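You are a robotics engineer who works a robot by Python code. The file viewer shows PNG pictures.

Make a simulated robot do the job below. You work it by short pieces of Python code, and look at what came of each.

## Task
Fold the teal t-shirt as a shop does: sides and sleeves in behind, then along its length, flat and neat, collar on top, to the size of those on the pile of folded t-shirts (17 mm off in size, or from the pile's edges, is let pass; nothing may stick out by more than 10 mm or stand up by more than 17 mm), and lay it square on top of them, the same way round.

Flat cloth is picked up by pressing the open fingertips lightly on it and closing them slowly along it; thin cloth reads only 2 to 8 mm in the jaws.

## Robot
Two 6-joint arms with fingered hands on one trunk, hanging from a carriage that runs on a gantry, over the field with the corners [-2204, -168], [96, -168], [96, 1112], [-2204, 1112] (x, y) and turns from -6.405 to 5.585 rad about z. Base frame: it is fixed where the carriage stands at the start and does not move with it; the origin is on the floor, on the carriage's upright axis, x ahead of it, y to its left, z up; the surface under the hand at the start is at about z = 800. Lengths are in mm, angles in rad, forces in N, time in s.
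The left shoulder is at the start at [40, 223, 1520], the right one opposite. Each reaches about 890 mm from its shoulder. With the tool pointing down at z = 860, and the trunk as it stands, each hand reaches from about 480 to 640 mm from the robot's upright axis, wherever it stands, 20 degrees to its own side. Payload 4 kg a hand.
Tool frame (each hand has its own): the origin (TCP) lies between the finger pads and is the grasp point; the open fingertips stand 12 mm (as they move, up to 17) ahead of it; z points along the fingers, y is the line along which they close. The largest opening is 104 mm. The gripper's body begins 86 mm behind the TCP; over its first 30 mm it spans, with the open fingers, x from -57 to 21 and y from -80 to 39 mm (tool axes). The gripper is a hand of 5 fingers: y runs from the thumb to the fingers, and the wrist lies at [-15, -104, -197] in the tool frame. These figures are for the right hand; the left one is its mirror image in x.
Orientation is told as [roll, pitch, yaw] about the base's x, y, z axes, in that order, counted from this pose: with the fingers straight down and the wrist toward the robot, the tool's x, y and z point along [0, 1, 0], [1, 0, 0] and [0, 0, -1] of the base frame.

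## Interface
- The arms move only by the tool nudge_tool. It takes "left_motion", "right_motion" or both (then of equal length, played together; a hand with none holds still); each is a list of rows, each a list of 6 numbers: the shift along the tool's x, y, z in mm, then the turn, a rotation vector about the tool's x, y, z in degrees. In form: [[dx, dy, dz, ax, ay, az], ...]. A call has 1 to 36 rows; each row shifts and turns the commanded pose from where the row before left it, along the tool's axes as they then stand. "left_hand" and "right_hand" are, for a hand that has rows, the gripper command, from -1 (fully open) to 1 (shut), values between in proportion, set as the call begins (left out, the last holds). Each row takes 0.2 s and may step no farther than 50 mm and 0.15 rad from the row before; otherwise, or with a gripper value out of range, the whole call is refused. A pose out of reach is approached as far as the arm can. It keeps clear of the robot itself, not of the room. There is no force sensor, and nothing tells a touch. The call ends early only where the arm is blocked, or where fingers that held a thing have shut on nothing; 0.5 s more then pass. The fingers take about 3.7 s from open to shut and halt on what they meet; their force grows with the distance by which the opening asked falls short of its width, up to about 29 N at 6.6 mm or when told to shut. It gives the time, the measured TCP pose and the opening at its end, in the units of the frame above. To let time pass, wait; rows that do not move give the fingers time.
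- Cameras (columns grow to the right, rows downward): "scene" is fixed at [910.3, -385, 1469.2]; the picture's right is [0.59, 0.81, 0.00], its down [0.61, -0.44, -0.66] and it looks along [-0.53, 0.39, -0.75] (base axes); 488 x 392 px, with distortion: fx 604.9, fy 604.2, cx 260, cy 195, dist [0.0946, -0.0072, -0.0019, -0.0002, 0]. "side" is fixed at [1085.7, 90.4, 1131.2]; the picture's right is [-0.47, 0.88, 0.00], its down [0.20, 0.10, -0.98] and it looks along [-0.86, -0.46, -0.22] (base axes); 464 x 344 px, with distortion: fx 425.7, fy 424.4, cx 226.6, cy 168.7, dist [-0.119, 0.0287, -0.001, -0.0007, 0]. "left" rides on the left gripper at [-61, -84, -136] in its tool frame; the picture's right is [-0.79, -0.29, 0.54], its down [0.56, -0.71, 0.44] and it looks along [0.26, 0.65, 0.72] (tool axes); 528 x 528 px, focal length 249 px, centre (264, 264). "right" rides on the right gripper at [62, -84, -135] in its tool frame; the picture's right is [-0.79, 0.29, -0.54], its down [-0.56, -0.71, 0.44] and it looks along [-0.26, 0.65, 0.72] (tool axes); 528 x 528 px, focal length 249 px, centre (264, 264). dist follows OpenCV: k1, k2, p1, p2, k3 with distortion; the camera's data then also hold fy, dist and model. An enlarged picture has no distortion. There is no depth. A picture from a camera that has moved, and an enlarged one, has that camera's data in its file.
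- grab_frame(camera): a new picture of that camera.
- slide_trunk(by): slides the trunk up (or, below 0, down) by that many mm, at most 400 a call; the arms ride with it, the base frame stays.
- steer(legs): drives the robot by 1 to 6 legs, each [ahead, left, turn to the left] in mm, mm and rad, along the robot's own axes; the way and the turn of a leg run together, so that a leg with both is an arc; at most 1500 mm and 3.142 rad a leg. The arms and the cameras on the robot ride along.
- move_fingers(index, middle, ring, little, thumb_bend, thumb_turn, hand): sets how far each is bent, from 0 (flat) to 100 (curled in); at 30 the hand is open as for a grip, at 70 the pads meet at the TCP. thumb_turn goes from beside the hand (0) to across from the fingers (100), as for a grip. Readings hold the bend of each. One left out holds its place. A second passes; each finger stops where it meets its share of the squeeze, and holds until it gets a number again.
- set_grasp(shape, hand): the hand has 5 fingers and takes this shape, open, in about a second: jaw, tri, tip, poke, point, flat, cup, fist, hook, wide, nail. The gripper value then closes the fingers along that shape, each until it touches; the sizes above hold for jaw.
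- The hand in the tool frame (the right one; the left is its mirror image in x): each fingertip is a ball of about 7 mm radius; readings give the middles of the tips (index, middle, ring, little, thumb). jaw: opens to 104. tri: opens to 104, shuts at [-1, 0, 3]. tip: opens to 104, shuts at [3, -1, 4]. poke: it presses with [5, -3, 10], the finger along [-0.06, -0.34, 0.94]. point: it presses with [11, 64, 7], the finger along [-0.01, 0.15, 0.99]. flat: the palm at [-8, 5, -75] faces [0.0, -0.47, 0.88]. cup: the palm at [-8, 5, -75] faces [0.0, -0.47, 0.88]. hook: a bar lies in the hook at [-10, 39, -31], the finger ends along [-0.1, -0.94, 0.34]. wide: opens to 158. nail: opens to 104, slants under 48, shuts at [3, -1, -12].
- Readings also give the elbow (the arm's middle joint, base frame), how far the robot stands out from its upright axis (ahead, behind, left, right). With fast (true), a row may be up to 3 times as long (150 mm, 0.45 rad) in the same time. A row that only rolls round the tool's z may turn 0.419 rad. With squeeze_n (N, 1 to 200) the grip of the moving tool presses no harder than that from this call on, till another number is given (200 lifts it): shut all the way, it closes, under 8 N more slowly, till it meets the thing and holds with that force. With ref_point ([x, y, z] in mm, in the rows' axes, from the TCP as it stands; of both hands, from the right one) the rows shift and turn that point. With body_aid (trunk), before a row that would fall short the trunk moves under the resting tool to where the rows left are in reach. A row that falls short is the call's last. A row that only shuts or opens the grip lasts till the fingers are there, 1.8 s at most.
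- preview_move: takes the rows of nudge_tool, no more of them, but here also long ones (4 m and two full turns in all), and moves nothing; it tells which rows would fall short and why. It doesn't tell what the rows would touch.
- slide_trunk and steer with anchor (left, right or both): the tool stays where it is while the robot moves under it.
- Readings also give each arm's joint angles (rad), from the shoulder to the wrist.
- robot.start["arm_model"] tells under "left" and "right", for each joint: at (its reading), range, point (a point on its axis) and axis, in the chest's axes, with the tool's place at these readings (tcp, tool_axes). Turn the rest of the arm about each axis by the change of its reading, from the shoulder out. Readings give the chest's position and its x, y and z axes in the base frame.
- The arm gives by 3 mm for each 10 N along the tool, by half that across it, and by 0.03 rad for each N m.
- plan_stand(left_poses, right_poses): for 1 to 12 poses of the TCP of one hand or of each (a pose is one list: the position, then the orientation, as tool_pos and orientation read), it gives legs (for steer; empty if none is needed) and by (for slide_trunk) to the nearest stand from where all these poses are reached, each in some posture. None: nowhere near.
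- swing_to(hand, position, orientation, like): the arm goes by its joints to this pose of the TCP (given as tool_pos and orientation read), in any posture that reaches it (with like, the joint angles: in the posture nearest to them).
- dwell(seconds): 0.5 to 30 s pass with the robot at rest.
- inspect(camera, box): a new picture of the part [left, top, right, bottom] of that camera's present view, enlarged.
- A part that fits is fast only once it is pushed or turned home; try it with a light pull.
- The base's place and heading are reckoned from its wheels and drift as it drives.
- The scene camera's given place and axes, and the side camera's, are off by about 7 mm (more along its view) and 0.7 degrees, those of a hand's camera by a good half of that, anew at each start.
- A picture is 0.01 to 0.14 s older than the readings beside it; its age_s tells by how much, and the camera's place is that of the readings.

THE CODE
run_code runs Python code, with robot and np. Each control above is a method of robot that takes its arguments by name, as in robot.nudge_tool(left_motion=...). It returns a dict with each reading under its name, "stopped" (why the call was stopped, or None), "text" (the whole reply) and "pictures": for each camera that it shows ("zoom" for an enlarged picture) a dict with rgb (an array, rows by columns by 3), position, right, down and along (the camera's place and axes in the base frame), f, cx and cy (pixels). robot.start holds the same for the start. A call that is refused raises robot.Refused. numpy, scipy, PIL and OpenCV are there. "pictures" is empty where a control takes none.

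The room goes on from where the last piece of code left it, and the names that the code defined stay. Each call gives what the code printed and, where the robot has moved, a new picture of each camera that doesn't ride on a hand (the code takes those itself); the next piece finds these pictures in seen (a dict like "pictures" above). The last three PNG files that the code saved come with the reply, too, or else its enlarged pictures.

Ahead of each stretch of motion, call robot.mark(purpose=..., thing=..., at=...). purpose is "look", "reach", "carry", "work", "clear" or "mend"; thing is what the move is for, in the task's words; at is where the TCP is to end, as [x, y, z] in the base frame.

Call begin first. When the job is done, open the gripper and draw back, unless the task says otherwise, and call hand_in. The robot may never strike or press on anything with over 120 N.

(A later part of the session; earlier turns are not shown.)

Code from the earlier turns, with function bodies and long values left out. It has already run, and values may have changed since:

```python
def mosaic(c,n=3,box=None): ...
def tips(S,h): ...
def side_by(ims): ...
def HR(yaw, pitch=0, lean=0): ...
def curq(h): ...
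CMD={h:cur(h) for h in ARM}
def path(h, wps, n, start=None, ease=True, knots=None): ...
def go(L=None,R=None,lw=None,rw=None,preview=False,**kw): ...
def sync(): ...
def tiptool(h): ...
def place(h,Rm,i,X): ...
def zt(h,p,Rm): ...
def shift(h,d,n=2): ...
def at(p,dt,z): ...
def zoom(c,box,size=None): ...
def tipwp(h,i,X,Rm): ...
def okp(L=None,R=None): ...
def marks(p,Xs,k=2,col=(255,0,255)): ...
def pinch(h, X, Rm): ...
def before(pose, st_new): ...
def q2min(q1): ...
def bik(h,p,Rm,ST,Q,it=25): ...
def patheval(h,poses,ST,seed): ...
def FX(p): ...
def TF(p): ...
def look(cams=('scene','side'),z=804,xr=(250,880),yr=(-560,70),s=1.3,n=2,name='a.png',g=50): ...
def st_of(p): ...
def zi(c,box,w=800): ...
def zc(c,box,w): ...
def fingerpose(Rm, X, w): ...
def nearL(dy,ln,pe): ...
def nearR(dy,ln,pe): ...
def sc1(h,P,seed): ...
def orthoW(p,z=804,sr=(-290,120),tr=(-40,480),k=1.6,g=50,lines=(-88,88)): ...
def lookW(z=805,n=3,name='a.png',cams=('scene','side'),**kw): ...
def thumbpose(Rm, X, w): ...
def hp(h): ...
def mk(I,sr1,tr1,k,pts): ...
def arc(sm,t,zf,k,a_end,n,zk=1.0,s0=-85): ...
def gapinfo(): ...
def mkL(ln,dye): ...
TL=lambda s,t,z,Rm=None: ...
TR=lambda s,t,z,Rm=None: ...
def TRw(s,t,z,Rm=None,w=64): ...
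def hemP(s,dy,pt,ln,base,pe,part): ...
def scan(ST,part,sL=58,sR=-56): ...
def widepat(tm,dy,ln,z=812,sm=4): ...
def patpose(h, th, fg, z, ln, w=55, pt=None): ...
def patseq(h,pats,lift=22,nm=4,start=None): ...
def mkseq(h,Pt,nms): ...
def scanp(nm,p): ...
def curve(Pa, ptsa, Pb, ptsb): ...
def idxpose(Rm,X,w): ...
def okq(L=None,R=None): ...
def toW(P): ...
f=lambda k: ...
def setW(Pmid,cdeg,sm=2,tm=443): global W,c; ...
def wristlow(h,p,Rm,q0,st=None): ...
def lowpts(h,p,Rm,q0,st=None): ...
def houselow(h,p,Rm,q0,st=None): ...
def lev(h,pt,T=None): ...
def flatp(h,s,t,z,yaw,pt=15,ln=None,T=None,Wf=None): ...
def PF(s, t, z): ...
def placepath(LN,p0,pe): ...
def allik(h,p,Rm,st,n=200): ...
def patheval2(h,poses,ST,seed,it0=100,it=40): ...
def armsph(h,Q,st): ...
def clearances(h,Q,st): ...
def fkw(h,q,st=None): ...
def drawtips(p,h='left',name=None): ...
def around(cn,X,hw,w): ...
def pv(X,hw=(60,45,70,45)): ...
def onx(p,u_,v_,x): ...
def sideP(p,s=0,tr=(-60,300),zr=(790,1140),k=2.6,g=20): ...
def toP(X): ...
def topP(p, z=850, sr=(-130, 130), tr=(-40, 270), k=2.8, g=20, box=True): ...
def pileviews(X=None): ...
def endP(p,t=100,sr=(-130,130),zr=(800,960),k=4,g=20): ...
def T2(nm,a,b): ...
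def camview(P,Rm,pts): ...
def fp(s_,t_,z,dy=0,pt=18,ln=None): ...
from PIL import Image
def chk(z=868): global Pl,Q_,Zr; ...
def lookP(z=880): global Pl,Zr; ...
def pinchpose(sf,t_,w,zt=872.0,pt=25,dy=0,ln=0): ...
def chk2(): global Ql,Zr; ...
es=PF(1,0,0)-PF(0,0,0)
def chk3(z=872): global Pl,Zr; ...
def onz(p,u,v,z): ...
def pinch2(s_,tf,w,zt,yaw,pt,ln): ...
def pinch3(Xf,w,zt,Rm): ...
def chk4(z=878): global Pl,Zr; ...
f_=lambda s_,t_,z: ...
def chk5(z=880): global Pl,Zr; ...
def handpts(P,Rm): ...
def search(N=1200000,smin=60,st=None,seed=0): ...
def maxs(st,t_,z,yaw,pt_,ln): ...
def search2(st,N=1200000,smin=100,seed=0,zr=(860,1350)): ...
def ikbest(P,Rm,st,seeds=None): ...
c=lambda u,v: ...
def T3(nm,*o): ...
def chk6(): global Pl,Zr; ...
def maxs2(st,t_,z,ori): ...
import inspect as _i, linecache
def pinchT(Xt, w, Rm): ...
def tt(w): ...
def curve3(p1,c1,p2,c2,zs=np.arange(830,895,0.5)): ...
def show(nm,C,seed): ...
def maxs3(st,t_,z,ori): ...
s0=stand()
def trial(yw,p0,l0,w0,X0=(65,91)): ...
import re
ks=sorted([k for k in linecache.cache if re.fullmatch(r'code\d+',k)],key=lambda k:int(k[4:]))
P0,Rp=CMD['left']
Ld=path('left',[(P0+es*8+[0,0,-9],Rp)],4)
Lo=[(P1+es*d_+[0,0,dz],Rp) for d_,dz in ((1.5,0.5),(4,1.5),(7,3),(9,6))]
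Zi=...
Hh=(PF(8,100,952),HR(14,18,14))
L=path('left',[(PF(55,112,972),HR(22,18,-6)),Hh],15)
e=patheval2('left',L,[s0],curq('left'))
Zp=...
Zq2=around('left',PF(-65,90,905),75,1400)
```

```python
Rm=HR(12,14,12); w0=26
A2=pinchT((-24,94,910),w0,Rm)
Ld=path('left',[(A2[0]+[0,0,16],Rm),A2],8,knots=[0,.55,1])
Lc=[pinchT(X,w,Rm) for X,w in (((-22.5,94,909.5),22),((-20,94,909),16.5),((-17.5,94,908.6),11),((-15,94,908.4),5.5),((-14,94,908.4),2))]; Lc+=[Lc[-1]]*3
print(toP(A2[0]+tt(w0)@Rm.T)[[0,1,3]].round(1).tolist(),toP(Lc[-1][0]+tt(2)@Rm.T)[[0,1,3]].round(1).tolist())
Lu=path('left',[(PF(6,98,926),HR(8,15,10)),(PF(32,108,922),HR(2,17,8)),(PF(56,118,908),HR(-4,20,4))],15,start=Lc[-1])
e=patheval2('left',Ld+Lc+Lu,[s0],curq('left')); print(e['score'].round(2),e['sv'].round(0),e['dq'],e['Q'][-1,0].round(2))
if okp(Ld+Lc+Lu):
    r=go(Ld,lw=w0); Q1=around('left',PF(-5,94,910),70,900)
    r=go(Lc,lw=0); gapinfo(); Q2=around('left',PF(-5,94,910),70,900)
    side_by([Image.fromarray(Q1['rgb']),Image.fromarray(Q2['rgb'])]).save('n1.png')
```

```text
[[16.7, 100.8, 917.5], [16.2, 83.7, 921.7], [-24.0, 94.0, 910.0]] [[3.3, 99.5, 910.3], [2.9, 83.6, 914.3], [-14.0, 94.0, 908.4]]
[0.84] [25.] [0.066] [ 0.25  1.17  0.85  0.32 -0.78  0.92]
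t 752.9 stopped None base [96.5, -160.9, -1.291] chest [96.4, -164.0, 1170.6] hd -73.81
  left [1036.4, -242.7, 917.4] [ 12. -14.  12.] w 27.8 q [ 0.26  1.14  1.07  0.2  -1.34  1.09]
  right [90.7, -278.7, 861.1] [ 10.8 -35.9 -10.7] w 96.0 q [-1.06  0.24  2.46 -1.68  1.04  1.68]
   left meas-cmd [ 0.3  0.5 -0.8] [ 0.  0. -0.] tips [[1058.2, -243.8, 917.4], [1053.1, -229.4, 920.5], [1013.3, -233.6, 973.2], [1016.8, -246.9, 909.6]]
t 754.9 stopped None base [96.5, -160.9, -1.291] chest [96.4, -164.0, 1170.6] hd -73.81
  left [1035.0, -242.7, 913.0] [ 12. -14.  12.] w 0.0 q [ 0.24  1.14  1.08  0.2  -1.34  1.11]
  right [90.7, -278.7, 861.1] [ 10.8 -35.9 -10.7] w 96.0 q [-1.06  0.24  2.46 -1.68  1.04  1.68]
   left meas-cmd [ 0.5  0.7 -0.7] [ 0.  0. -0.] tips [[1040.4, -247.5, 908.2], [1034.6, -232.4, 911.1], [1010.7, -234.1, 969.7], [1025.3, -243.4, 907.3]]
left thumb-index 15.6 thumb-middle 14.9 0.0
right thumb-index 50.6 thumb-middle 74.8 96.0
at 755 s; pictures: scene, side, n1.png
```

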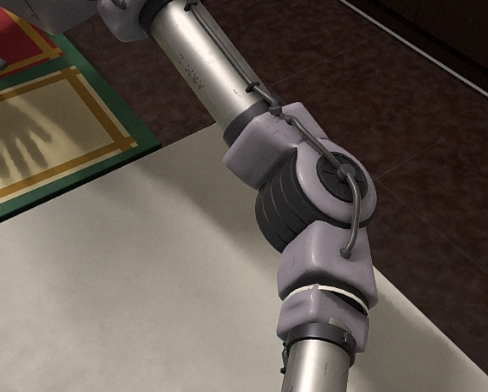

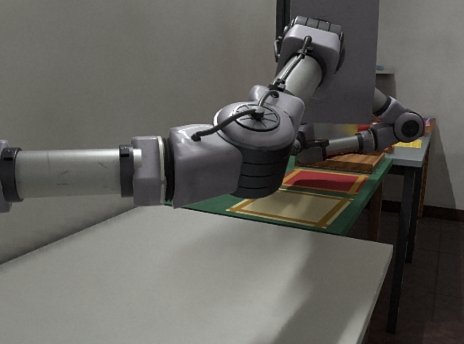

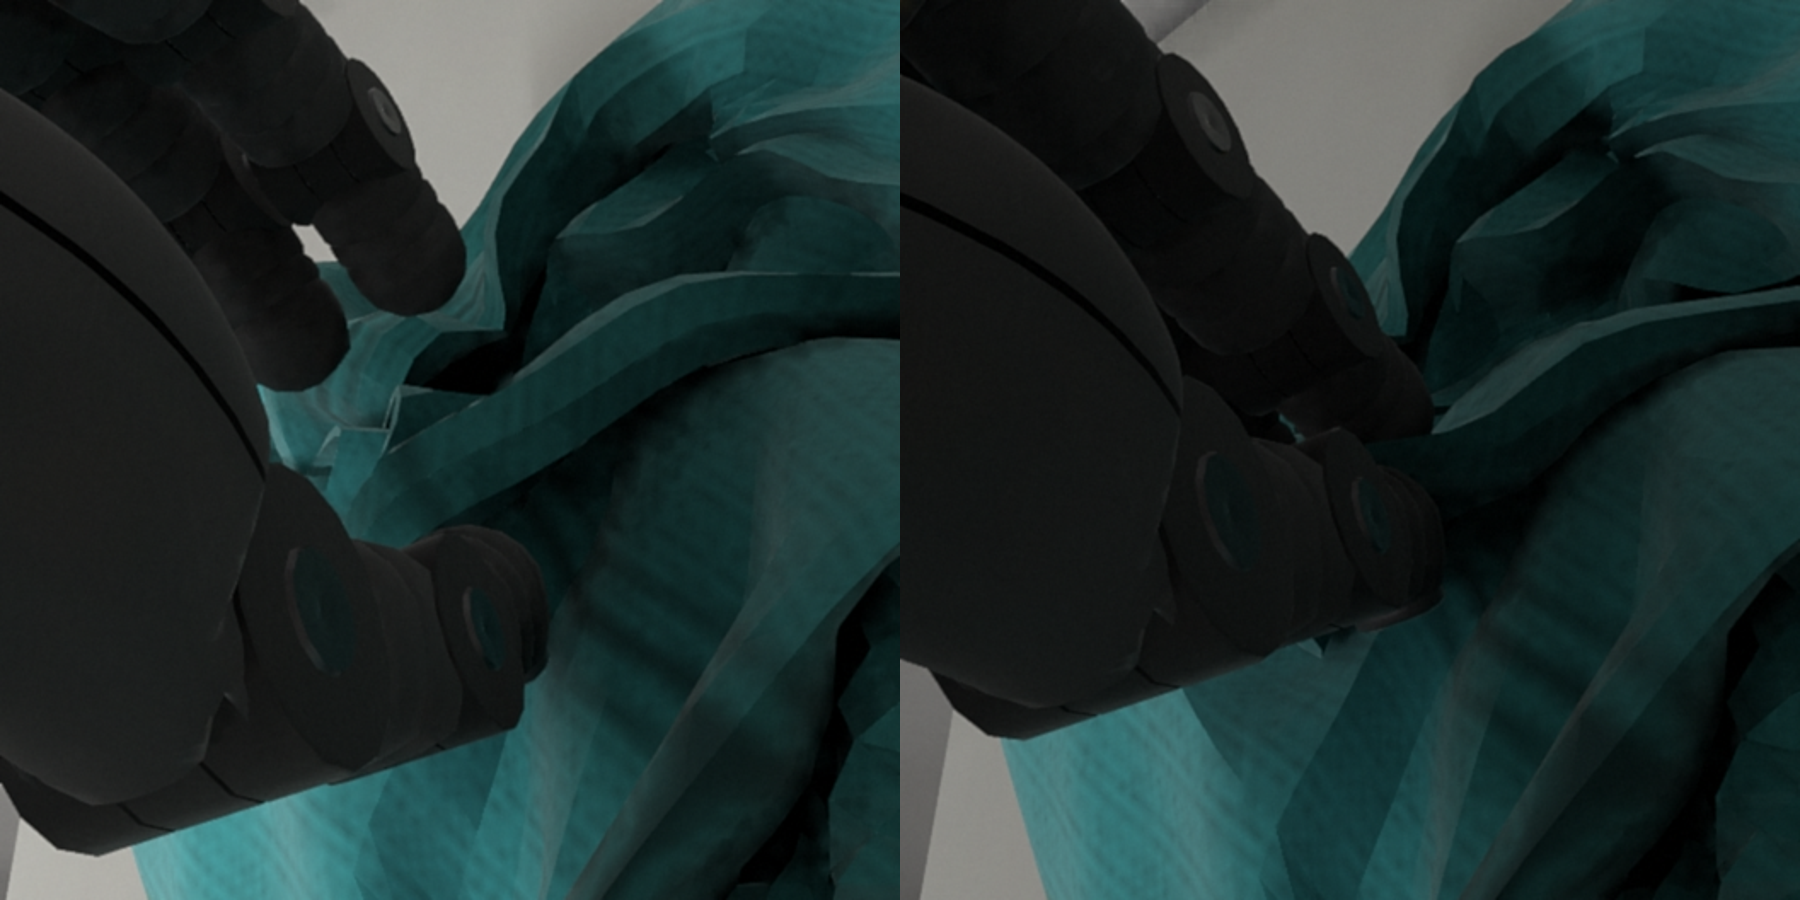

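```python
robot.mark(purpose='mend',thing='near sleeve of the teal t-shirt, laid flat again',at=list(map(float,Lu[-1][0])))
r=go(Lu); gapinfo(); lookP(885)
Zp2=around('left',PF(35,115,890),130,1400); Image.fromarray(Zp2['rgb']).save('n3.png')
```

```text
t 758.8 stopped None base [96.5, -160.9, -1.291] chest [96.4, -164.3, 1170.6] hd -73.81
  left [1100.4, -253.4, 906.6] [  4.3 -19.8  -3.8] w 0.0 q [ 0.28  1.15  0.84  0.3  -0.79  0.9 ]
  right [90.7, -279.0, 861.1] [ 10.8 -35.9 -10.7] w 96.0 q [-1.06  0.24  2.46 -1.68  1.04  1.68]
   left meas-cmd [ 0.5 -0.  -1.4] [0.3 0.2 0.3] tips [[1102.6, -259.2, 903.1], [1096.6, -243.3, 902.6], [1075.4, -229.9, 969.2], [1092.1, -253.7, 899.0]]
left thumb-index 12.5 thumb-middle 11.9 0.0
right thumb-index 50.6 thumb-middle 74.8 96.0
[ -83.885  150.135 1005.85 ]
at 761 s; pictures: scene, side, n1.png, n2.png, n3.png
```

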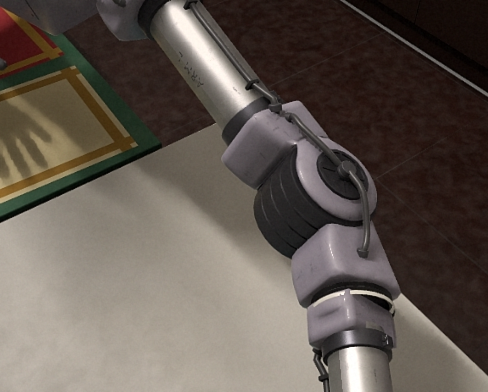

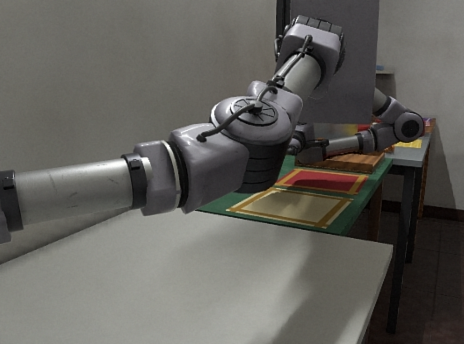

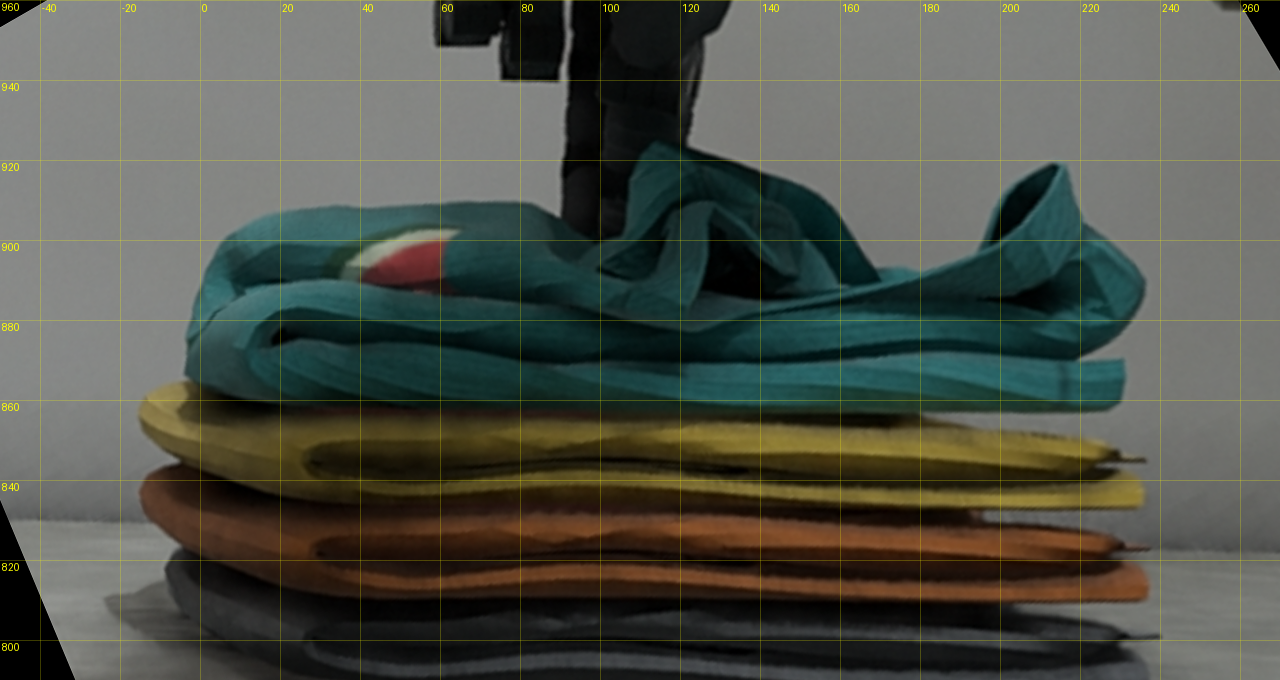

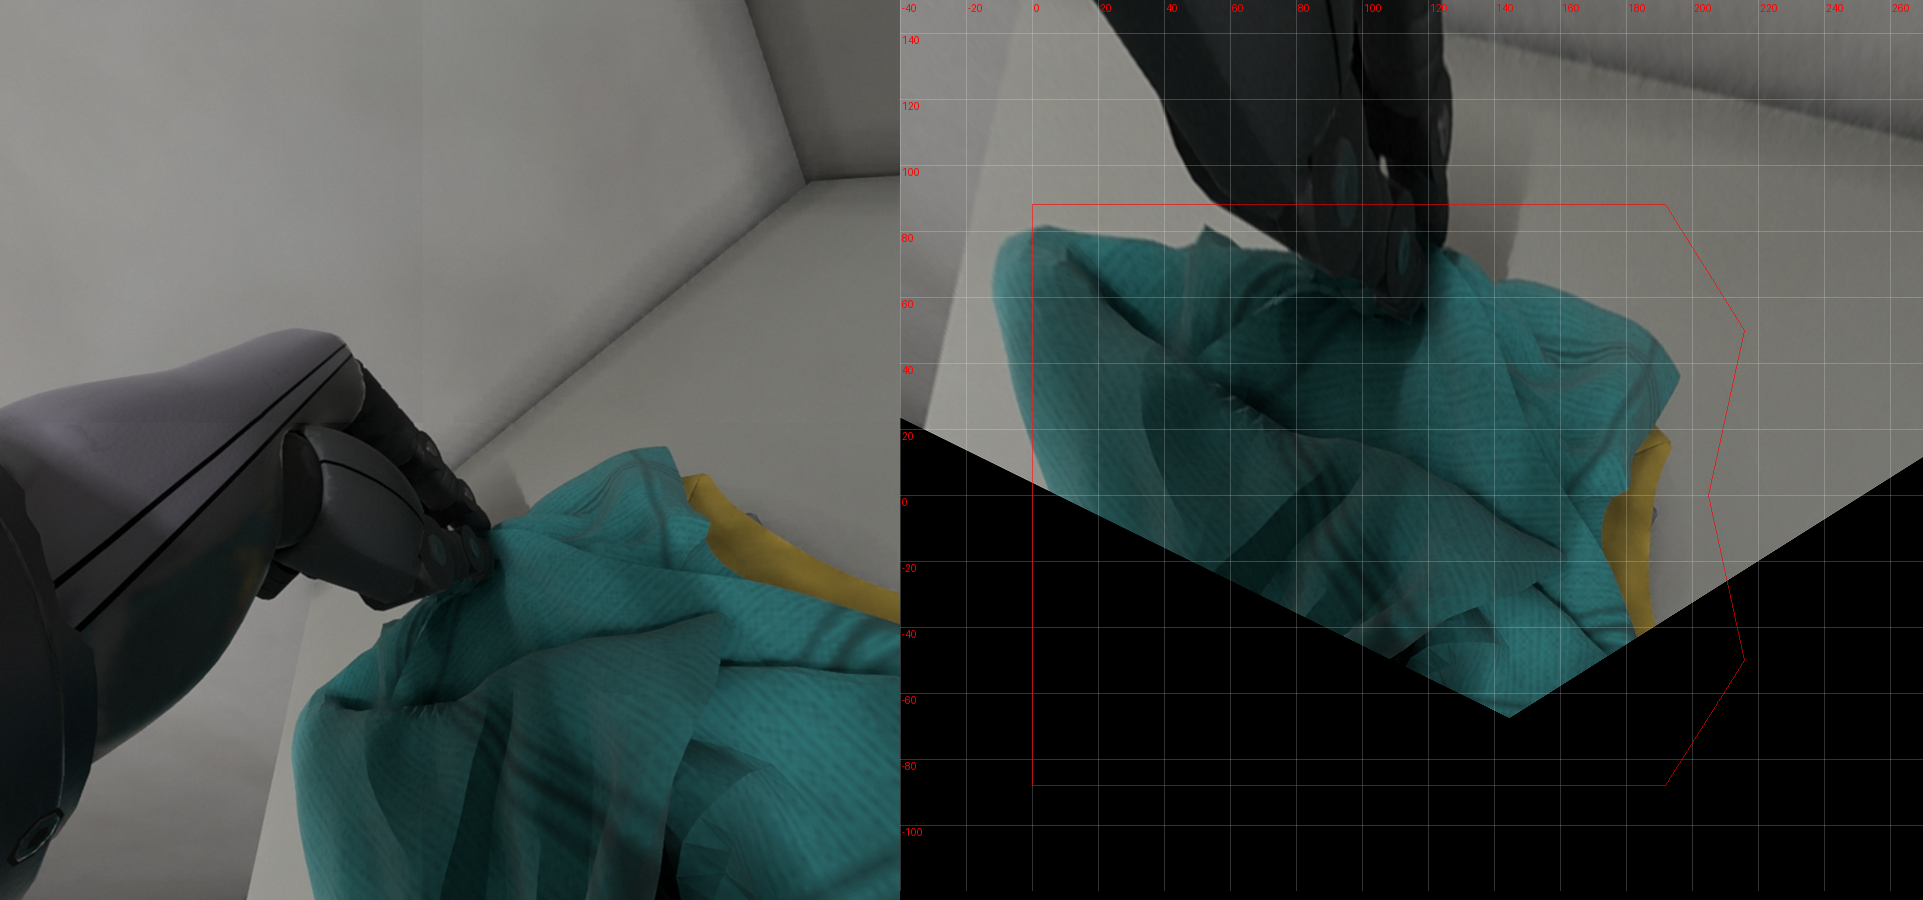

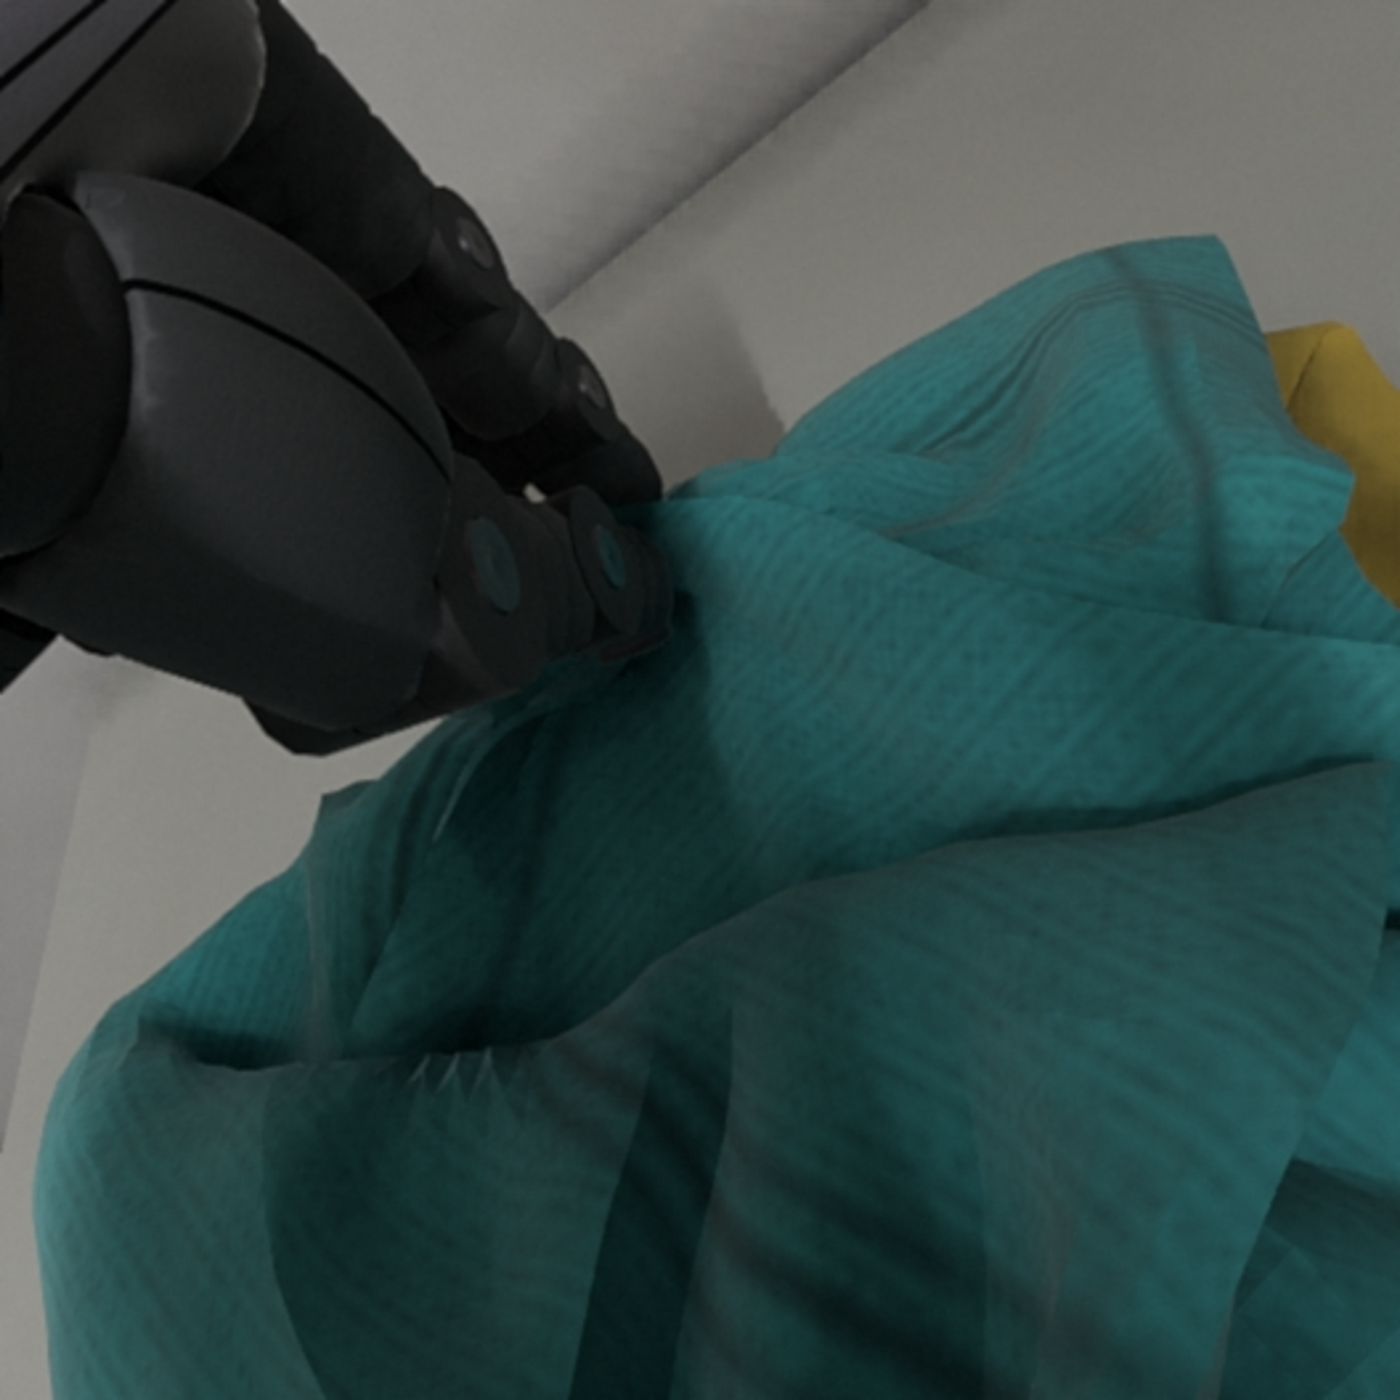

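```python
n=0
for k in ks[::-1]:
    src=''.join(linecache.cache[k][2])
    if re.search(r'\bfp\(',src) and 'go(' in src and int(k[4:])<300:
        print('-----',k); print(src[:1400]); n+=1
        if n>=3: break
for (s_,t_) in ((62,160),(62,115),(62,65),(35,160)):
    for dy,pt in ((0,18),(-15,18),(0,22),(-20,24),(0,10)):
        P_=fp(s_,t_,880,dy,pt); q,sc,sv=ikbest(*P_,s0)
        print((s_,t_),(dy,pt),round(float(sc),2),round(float(sv)),q.round(2),toP(handpts(*P_)[[4,5,6,7,8]]).round(0).tolist())
```

```text
----- code273
dy,pt=-10,22
a=fp(8,19,879.5,dy,pt)
A1=path('left',[fp(6,24,955,-22,15),fp(8,20,910,dy,pt)],11)
A2=path('left',[fp(8,20,895,dy,pt),a],7,start=A1[-1],knots=[0,.45,1])
L=A1+A2+[a]*15
L2=path('left',[(a[0]+[0,0,34],a[1]),LOOK],13,start=a)
e=patheval2('left',L+L2,[stand()],curq('left')); print(e['score'],e['dq'])
if e['score'][0]>0.5 and okp(L):
    robot.mark(purpose='work',thing='fold of the teal t-shirt, pressed flat',at=list(map(float,a[0])))
    r=go(L); print(toP(tips(r,'left')).round(1).tolist())
    robot.mark(purpose='clear',thing='teal t-shirt on the pile',at=list(map(float,LOOK[0])))
    r=go(L2); lookP(880)

----- code271
ln=lev('left',pt,FL['left'])+3
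a=fp(60,36,879.5,dy,pt,ln)
L=path('left',[fp(60,39,900,dy,pt,ln),a],9,knots=[0,.35,1])+[a]*18
L2=path('left',[(a[0]+[0,0,32],a[1]),LOOK],12,start=a)
if okp(L) :
    robot.mark(purpose='work',thing='far fold corner of the teal t-shirt, pressed flat',at=list(map(float,a[0])))
    r=go(L); print(toP(tips(r,'left')).round(1).tolist())
    Zr=around('right',PF(0,110,870),40,1500); sideP(Zr,tr=(-50,270),zr=(790,960),k=4).save('n0.png')
    robot.mark(purpose='look',thing='teal t-shirt on the pile',at=list(map(float,LOOK[0])))
    r=go(L2); lookP(880)

----- code270
a=CMD['left']
dy,pt=-36,19
H=fp(60,38,918,dy,pt)
L=path('left',[(a[0]+[0,0,32],a[1]),fp(10,95,935,-26,17),H],16)
e=patheval2('left',L,[stand()],curq('left')); print(e['score'],e['dq'])
if e['score'][0]>0.5 and okp(L):
    robot.mark(purpose='reach',thing='far fold corner of the teal t-shirt',at=list(map(float,fp(60,32,880,dy,pt)[0])))
    r=go(L); print(toP(tips(r,'left')).round(1).tolist())
    chk4(884)

(62, 160) (0, 18) 1.93 58 [ 0.23  0.95  1.03 -0.   -1.05  1.39] [[4.0, 207.0, 895.0], [-34.0, 171.0, 830.0], [-157.0, 221.0, 938.0], [-193.0, 141.0, 984.0], [-105.0, 155.0, 922.0]]
(62, 160) (-15, 18) 1.16 35 [-0.24  1.21  1.22  0.27 -0.76  1.54] [[-6.0, 190.0, 895.0], [-33.0, 146.0, 830.0], [-165.0, 163.0, 938.0], [-179.0, 76.0, 984.0], [-98.0, 112.0, 922.0]]
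(62, 160) (0, 22) 2.05 62 [ 0.24  0.91  0.99 -0.13 -1.01  1.44] [[4.0, 208.0, 890.0], [-30.0, 171.0, 824.0], [-160.0, 224.0, 921.0], [-199.0, 144.0, 966.0], [-108.0, 156.0, 910.0]]
(62, 160) (-20, 24) 1.26 38 [-0.31  1.19  1.17  0.04 -0.63  1.67] [[-9.0, 185.0, 887.0], [-26.0, 139.0, 820.0], [-170.0, 146.0, 913.0], [-182.0, 57.0, 957.0], [-98.0, 100.0, 904.0]]
(62, 160) (0, 10) 1.63 49 [ 0.23  1.03  1.09  0.24 -1.11  1.32] [[6.0, 206.0, 905.0], [-40.0, 172.0, 845.0], [-147.0, 216.0, 970.0], [-176.0, 133.0, 1017.0], [-98.0, 151.0, 944.0]]
(62, 115) (0, 18) 1.41 42 [-0.11  1.13  1.22  0.18 -1.04  1.61] [[4.0, 162.0, 895.0], [-34.0, 126.0, 830.0], [-157.0, 176.0, 938.0], [-193.0, 96.0, 984.0], [-105.0, 110.0, 922.0]]
(62, 115) (-15, 18) -72.45 33 [-0.37  1.23  1.36  0.37 -0.75  1.55] [[-6.0, 145.0, 895.0], [-33.0, 101.0, 830.0], [-165.0, 118.0, 938.0], [-179.0, 31.0, 984.0], [-98.0, 67.0, 922.0]]
(62, 115) (0, 22) 1.69 51 [-0.07  1.07  1.18  0.03 -1.03  1.62] [[4.0, 163.0, 890.0], [-30.0, 126.0, 824.0], [-160.0, 179.0, 921.0], [-199.0, 99.0, 966.0], [-108.0, 111.0, 910.0]]
(62, 115) (-20, 24) -38.14 27 [-1.13  1.65  1.2  -0.17 -0.49  2.77] [[-9.0, 140.0, 887.0], [-26.0, 94.0, 820.0], [-170.0, 101.0, 913.0], [-182.0, 12.0, 957.0], [-98.0, 55.0, 904.0]]
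(62, 115) (0, 10) 0.8 24 [-0.71  1.61  1.32  0.68 -0.78  2.02] [[6.0, 161.0, 905.0], [-40.0, 127.0, 845.0], [-147.0, 171.0, 970.0], [-176.0, 88.0, 1017.0], [-98.0, 106.0, 944.0]]
(62, 65) (0, 18) -12.9 42 [-0.21  1.14  1.32  0.22 -1.07  1.66] [[4.0, 112.0, 895.0], [-34.0, 76.0, 830.0], [-157.0, 126.0, 938.0], [-193.0, 46.0, 984.0], [-105.0, 60.0, 922.0]]
(62, 65) (-15, 18) -235.14 39 [-1.15  1.76  1.61  0.45 -0.48  2.39] [[-6.0, 95.0, 895.0], [-33.0, 51.0, 830.0], [-165.0, 68.0, 938.0], [-179.0, -19.0, 984.0], [-98.0, 17.0, 922.0]]
(62, 65) (0, 22) -9.95 18 [-0.85  1.54  1.35  0.32 -0.89  2.3 ] [[4.0, 113.0, 890.0], [-30.0, 76.0, 824.0], [-160.0, 129.0, 921.0], [-199.0, 49.0, 966.0], [-108.0, 61.0, 910.0]]
(62, 65) (-20, 24) -96.95 1 [-0.94  1.45  1.27 -0.19 -0.49  2.5 ] [[-9.0, 90.0, 887.0], [-26.0, 44.0, 820.0], [-170.0, 51.0, 913.0], [-182.0, -38.0, 957.0], [-98.0, 5.0, 904.0]]
(62, 65) (0, 10) -119.85 38 [-0.2   1.16  1.46  0.52 -1.16  1.56] [[6.0, 111.0, 905.0], [-40.0, 77.0, 845.0], [-147.0, 121.0, 970.0], [-176.0, 38.0, 1017.0], [-98.0, 56.0, 944.0]]
(35, 160) (0, 18) 1.97 59 [ 0.12  0.97  1.19  0.02 -1.14  1.47] [[-23.0, 207.0, 895.0], [-61.0, 171.0, 830.0], [-184.0, 221.0, 938.0], [-220.0, 141.0, 984.0], [-132.0, 155.0, 922.0]]
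(35, 160) (-15, 18) 0.42 13 [-0.5   1.36  1.36  0.26 -0.77  1.83] [[-33.0, 190.0, 895.0], [-60.0, 146.0, 830.0], [-192.0, 163.0, 938.0], [-206.0, 76.0, 984.0], [-125.0, 112.0, 922.0]]
(35, 160) (0, 22) 2.15 64 [ 0.14  0.92  1.14 -0.11 -1.11  1.5 ] [[-23.0, 208.0, 890.0], [-57.0, 171.0, 824.0], [-187.0, 224.0, 921.0], [-226.0, 144.0, 966.0], [-135.0, 156.0, 910.0]]
(35, 160) (-20, 24) 0.74 22 [-0.51  1.29  1.3   0.01 -0.69  1.92] [[-36.0, 185.0, 887.0], [-53.0, 139.0, 820.0], [-197.0, 146.0, 913.0], [-209.0, 57.0, 957.0], [-125.0, 100.0, 904.0]]
(35, 160) (0, 10) 1.56 47 [ 0.09  1.07  1.25  0.28 -1.17  1.44] [[-21.0, 206.0, 905.0], [-67.0, 172.0, 845.0], [-174.0, 216.0, 970.0], [-203.0, 133.0, 1017.0], [-125.0, 151.0, 944.0]]
at 761 s; pictures: none, as the robot has not moved
```

```python
Zr3=around('right',PF(-60,105,905),14,1200); Image.fromarray(Zr3['rgb']).save('n1.png')
T3('peak',(Zq2,464,1030),(Zr3,645,393)); T3('back band corner',(Zq2,1015,1348),(Zr3,770,812)); T3('back band root',(Zq2,1047,1078),(Zr3,790,635)); T3('collar tip',(Zq2,705,1398),(Zr3,690,565))
for cz in (1170,1250,1330):
    st=s0.copy(); st[3]=cz; print(cz)
    for yw in (-60,-45,-30,-20,-10,0):
        row=[]
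        for pt,ln in ((0,55),(0,45),(8,50),(8,38),(15,25),(-8,50),(0,30),(10,10)):
            q,sc,sv=ikbest(PF(-76,98,920),HR(yw,pt,ln),st,[[0.3,1.0,1.2,0,-1.5,0.5],[0.0,1.1,1.4,0.2,-1.2,0.6],[-0.3,1.2,1.5,0.3,-1.0,0.5],[0.5,0.8,1.0,0,-1.0,0.3]])
            row.append('%5.2f'%max(sc,-9))
        print('   ',yw,' '.join(row))
```

```text
peak [-79.4  91.5 927.1] [1.9 1.9]
back band corner [-93.  111.3 900.9] [10.8 10.8]
back band root [-83.6 114.8 912.8] [2.4 2.4]
collar tip [-92.6  97.6 916.1] [5. 5.]
1170
    -60 -9.00 -9.00 -9.00 -9.00 -9.00 -9.00 -9.00 -9.00
    -45 -9.00 -9.00 -9.00 -9.00 -9.00 -9.00 -9.00 -9.00
    -30  1.00 -9.00 -9.00 -9.00 -9.00  1.05 -9.00 -9.00
    -20  1.70  1.15  1.36 -6.12 -9.00  1.55 -9.00 -9.00
    -10  1.86  1.61  1.83  1.16 -9.00  1.66  0.74 -9.00
    0  1.58  1.65  1.83  1.62  0.38  1.37  1.26 -9.00
1250
    -60 -9.00 -9.00 -9.00 -9.00 -9.00 -9.00 -9.00 -9.00
    -45  0.97 -9.00 -9.00 -9.00 -9.00  0.80 -9.00 -9.00
    -30  1.93  1.40  1.70  0.19 -9.00  1.73 -7.41 -9.00
    -20  2.04  1.78  2.03  1.42 -9.00  1.83  0.94 -9.00
    -10  1.80  1.82  2.01  1.79  0.90  1.61  1.41 -9.00
    0  1.13  1.53  1.63  1.83  1.56  0.94  1.56 -9.00
1330
    -60  1.77  1.20  1.42  0.62 -9.00  1.65  0.40 -0.14
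    -45  2.41  1.97  2.31  1.56  0.62  2.14  1.20 -0.42
    -30  2.25  2.19  2.39  2.13  1.53  2.07  1.72  0.34
    -20  1.87  2.03  2.15  2.19  1.94  1.71  1.86  0.94
    -10  1.13  1.61  1.66  2.03  2.13  0.97  1.82  1.41
    0 -9.00  0.73  0.61  1.61  2.11 -9.00  1.57  1.71
at 762 s; pictures: n1.png
```

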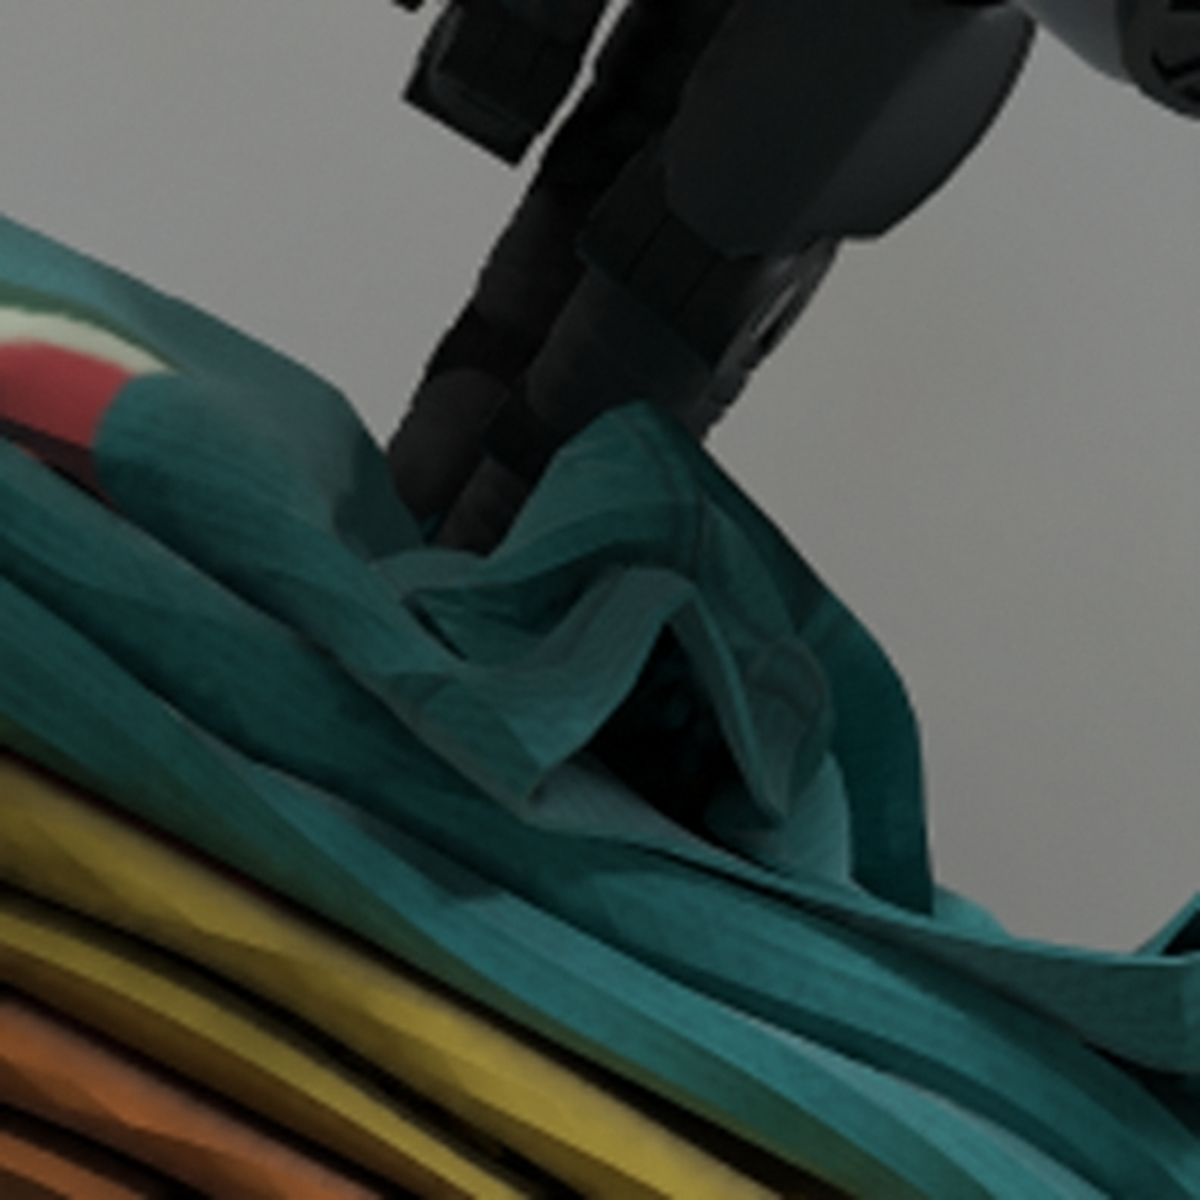

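```python
P0,Rp=CMD['left']
Ld=path('left',[(P0+[0,0,-9]+es*1,Rp)],3); P1=Ld[-1][0]
Lo=[(P1+es*d_+[0,0,dz],Rp) for d_,dz in ((0,0),(1,1),(2,3),(2,7))]
Rs=HR(-10,5,42)
Hh=(PF(-79,95,946),Rs)
L=path('left',[(P1+[0,0,36],HR(-2,18,12)),(PF(-10,108,962),HR(-4,12,32)),Hh],24,start=Lo[-1])
e=patheval2('left',Ld+Lo+L,[s0],curq('left')); print(e['score'].round(2),e['sv'].round(0),e['dq'],e['Q'][-1,0].round(2),toP(handpts(*L[-1])[-3]).round(0))
if okp(Ld+Lo+L):
    r=go(Ld)
    robot.mark(purpose='mend',thing='far shoulder corner of the teal t-shirt',at=list(map(float,PF(-79,95,921))))
    r=go(Lo+L[:11],lw=28); Pm=TF(mosaic('left',2)); topP(Pm,z=885,sr=(-60,140),tr=(-40,240),k=4.5).save('n3.png')
    r=go(L[11:]); print(toP(tips(r,'left')).round(1).tolist()); chk2()
```

```text
[1.] [30.] [0.065] [ 0.23  1.08  1.34  0.04 -1.65  0.57] [-213.  187.  999.]
t 762.9 stopped None base [96.5, -160.9, -1.291] chest [96.3, -164.1, 1170.6] hd -73.81
  left [1100.8, -252.2, 897.8] [  4.3 -19.9  -3.7] w 0.0 q [ 0.29  1.14  0.81  0.28 -0.77  0.9 ]
  right [90.5, -278.7, 861.1] [ 10.8 -35.9 -10.7] w 96.0 q [-1.06  0.24  2.46 -1.68  1.04  1.68]
   left meas-cmd [-0.   0.9 -1.2] [0.3 0.1 0.4] tips [[1103.0, -258.0, 894.3], [1097.0, -242.1, 893.8], [1075.7, -228.7, 960.4], [1092.5, -252.5, 890.1]]
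t 767.1 stopped None base [96.5, -160.9, -1.291] chest [96.4, -163.9, 1170.6] hd -73.81
  left [1066.0, -254.8, 955.2] [ 24.3 -14.3  -3.5] w 29.1 q [ 0.57  1.04  0.86 -0.04 -1.21  0.63]
  right [90.6, -278.5, 861.1] [ 10.8 -35.9 -10.7] w 96.0 q [-1.06  0.24  2.46 -1.68  1.04  1.68]
   left meas-cmd [ 0.2  1.  -1.6] [-0.   0.1 -0. ] tips [[1087.8, -261.2, 954.0], [1086.6, -244.5, 961.2], [1043.4, -252.3, 1012.4], [1045.4, -252.1, 947.3]]
t 770.1 stopped None base [96.5, -160.9, -1.291] chest [96.4, -163.9, 1170.6] hd -73.81
  left [964.1, -259.6, 945.2] [ 42.1  -5.1 -10.1] w 29.1 q [ 0.23  1.08  1.33  0.03 -1.65  0.57]
  right [90.7, -278.5, 861.1] [ 10.8 -35.9 -10.7] w 96.0 q [-1.06  0.24  2.46 -1.68  1.04  1.68]
   left meas-cmd [ 1.   0.  -0.8] [ 0.1 -0.1 -0.1] tips [[985.1, -266.1, 939.3], [986.0, -252.6, 951.4], [948.2, -274.7, 1002.7], [943.1, -253.7, 941.3]]
[[-58.8, 106.0, 939.3], [-55.1, 93.0, 951.4], [-96.7, 106.6, 1002.7], [-96.5, 99.2, 1018.3], [-97.2, 84.9, 941.3]]
at 770 s; pictures: scene, side, n3.png, n1.png, n2.png
```

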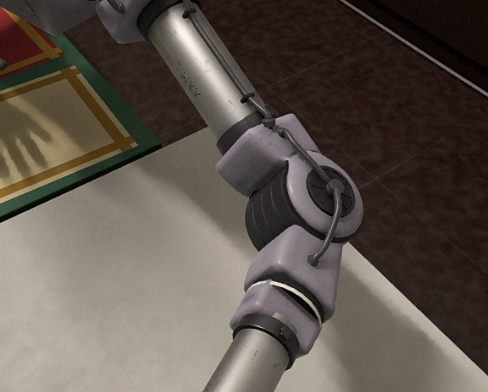

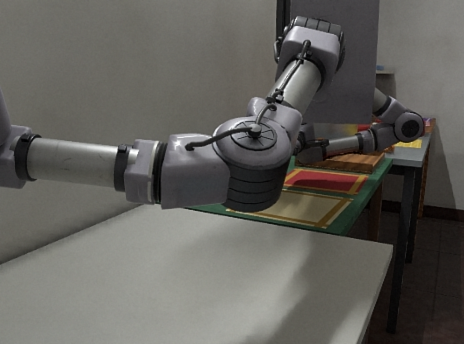

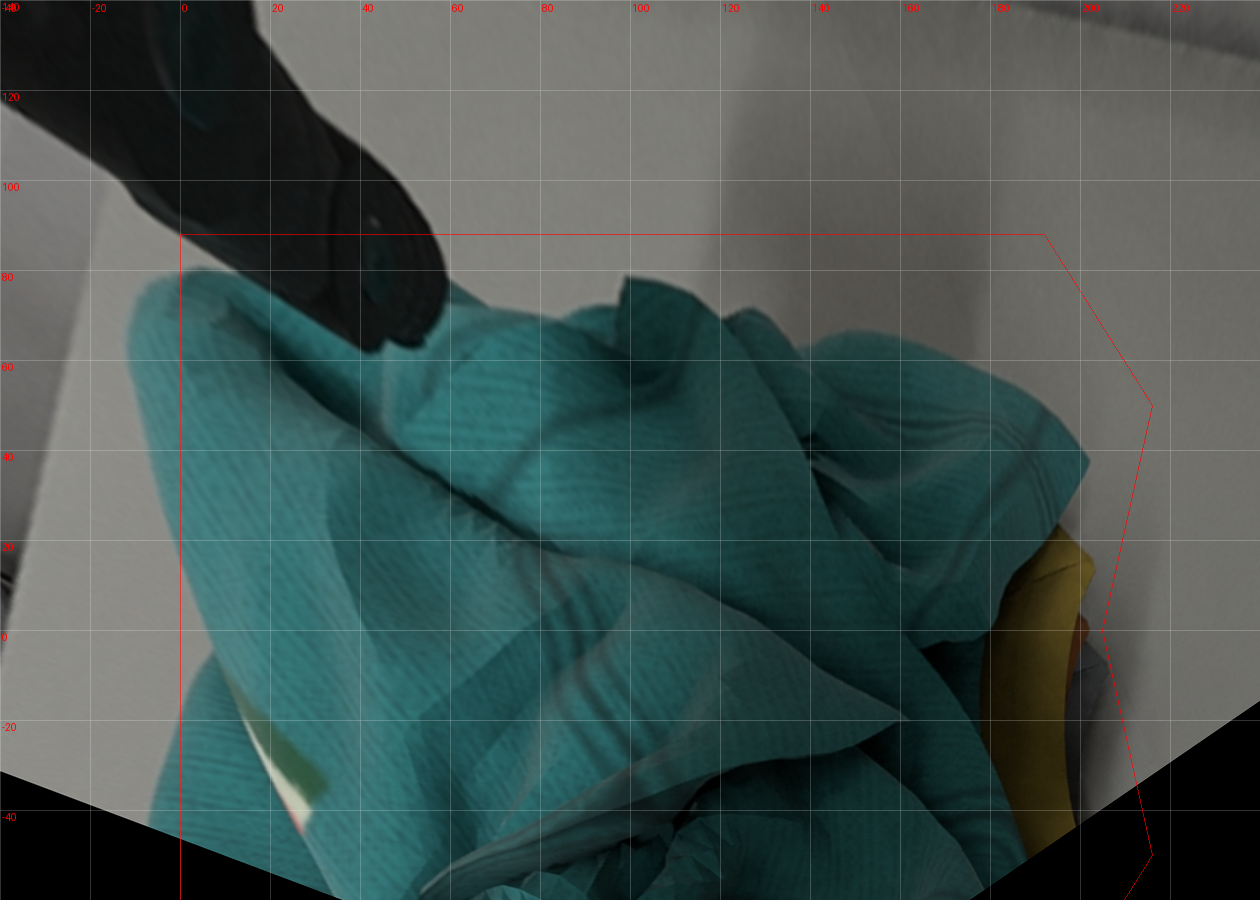

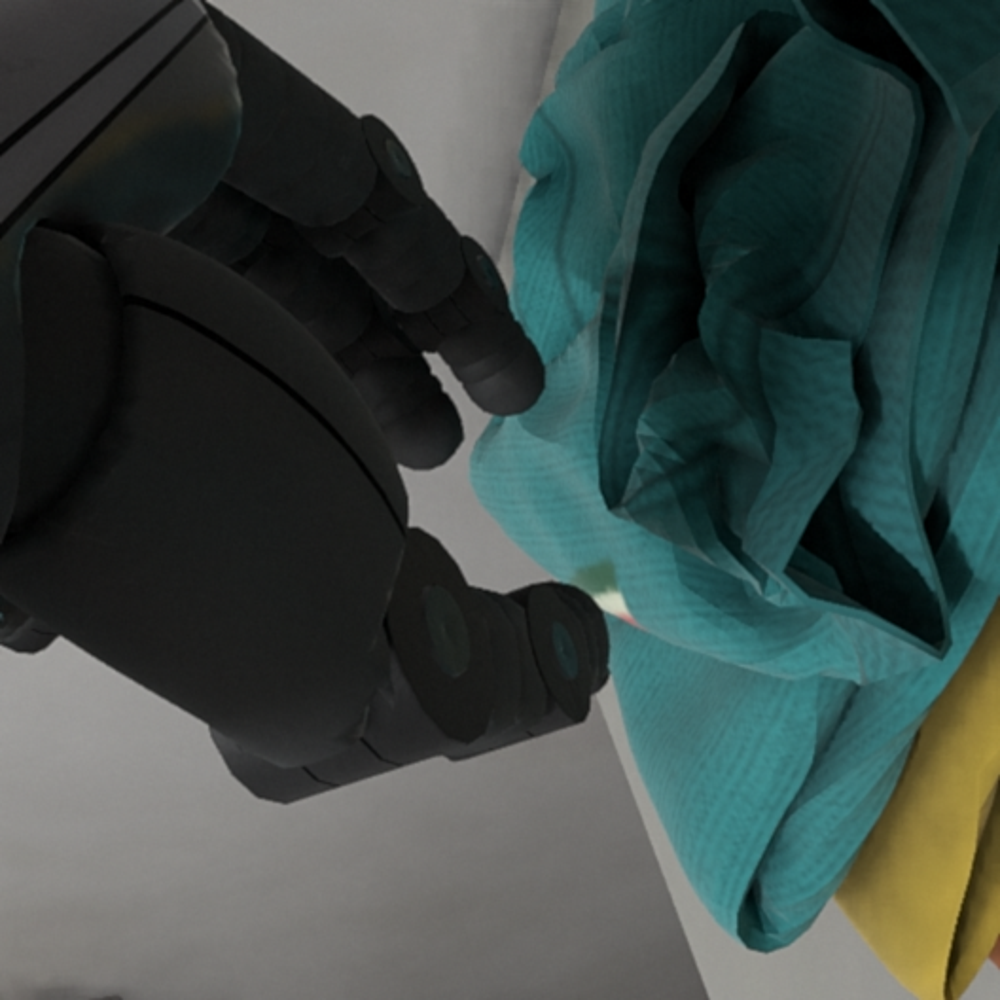

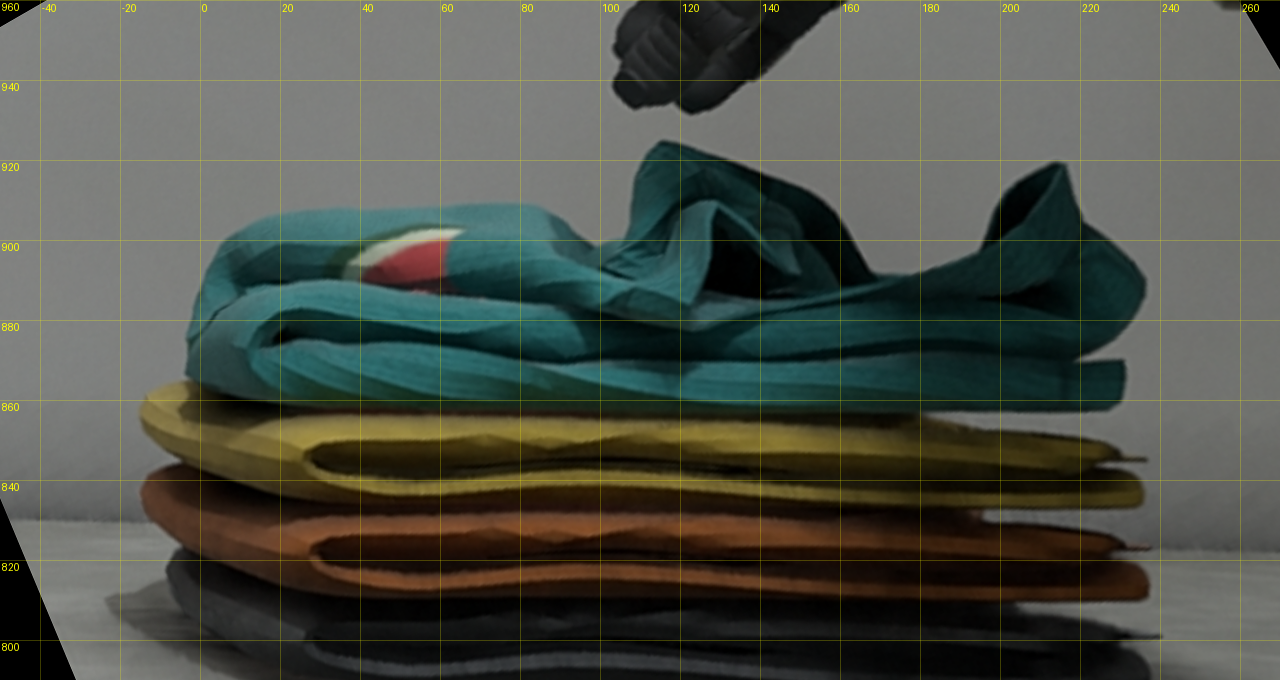

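```python
import inspect as _i
chk2()
```

```text
at 770 s; pictures: n1.png, n2.png
```

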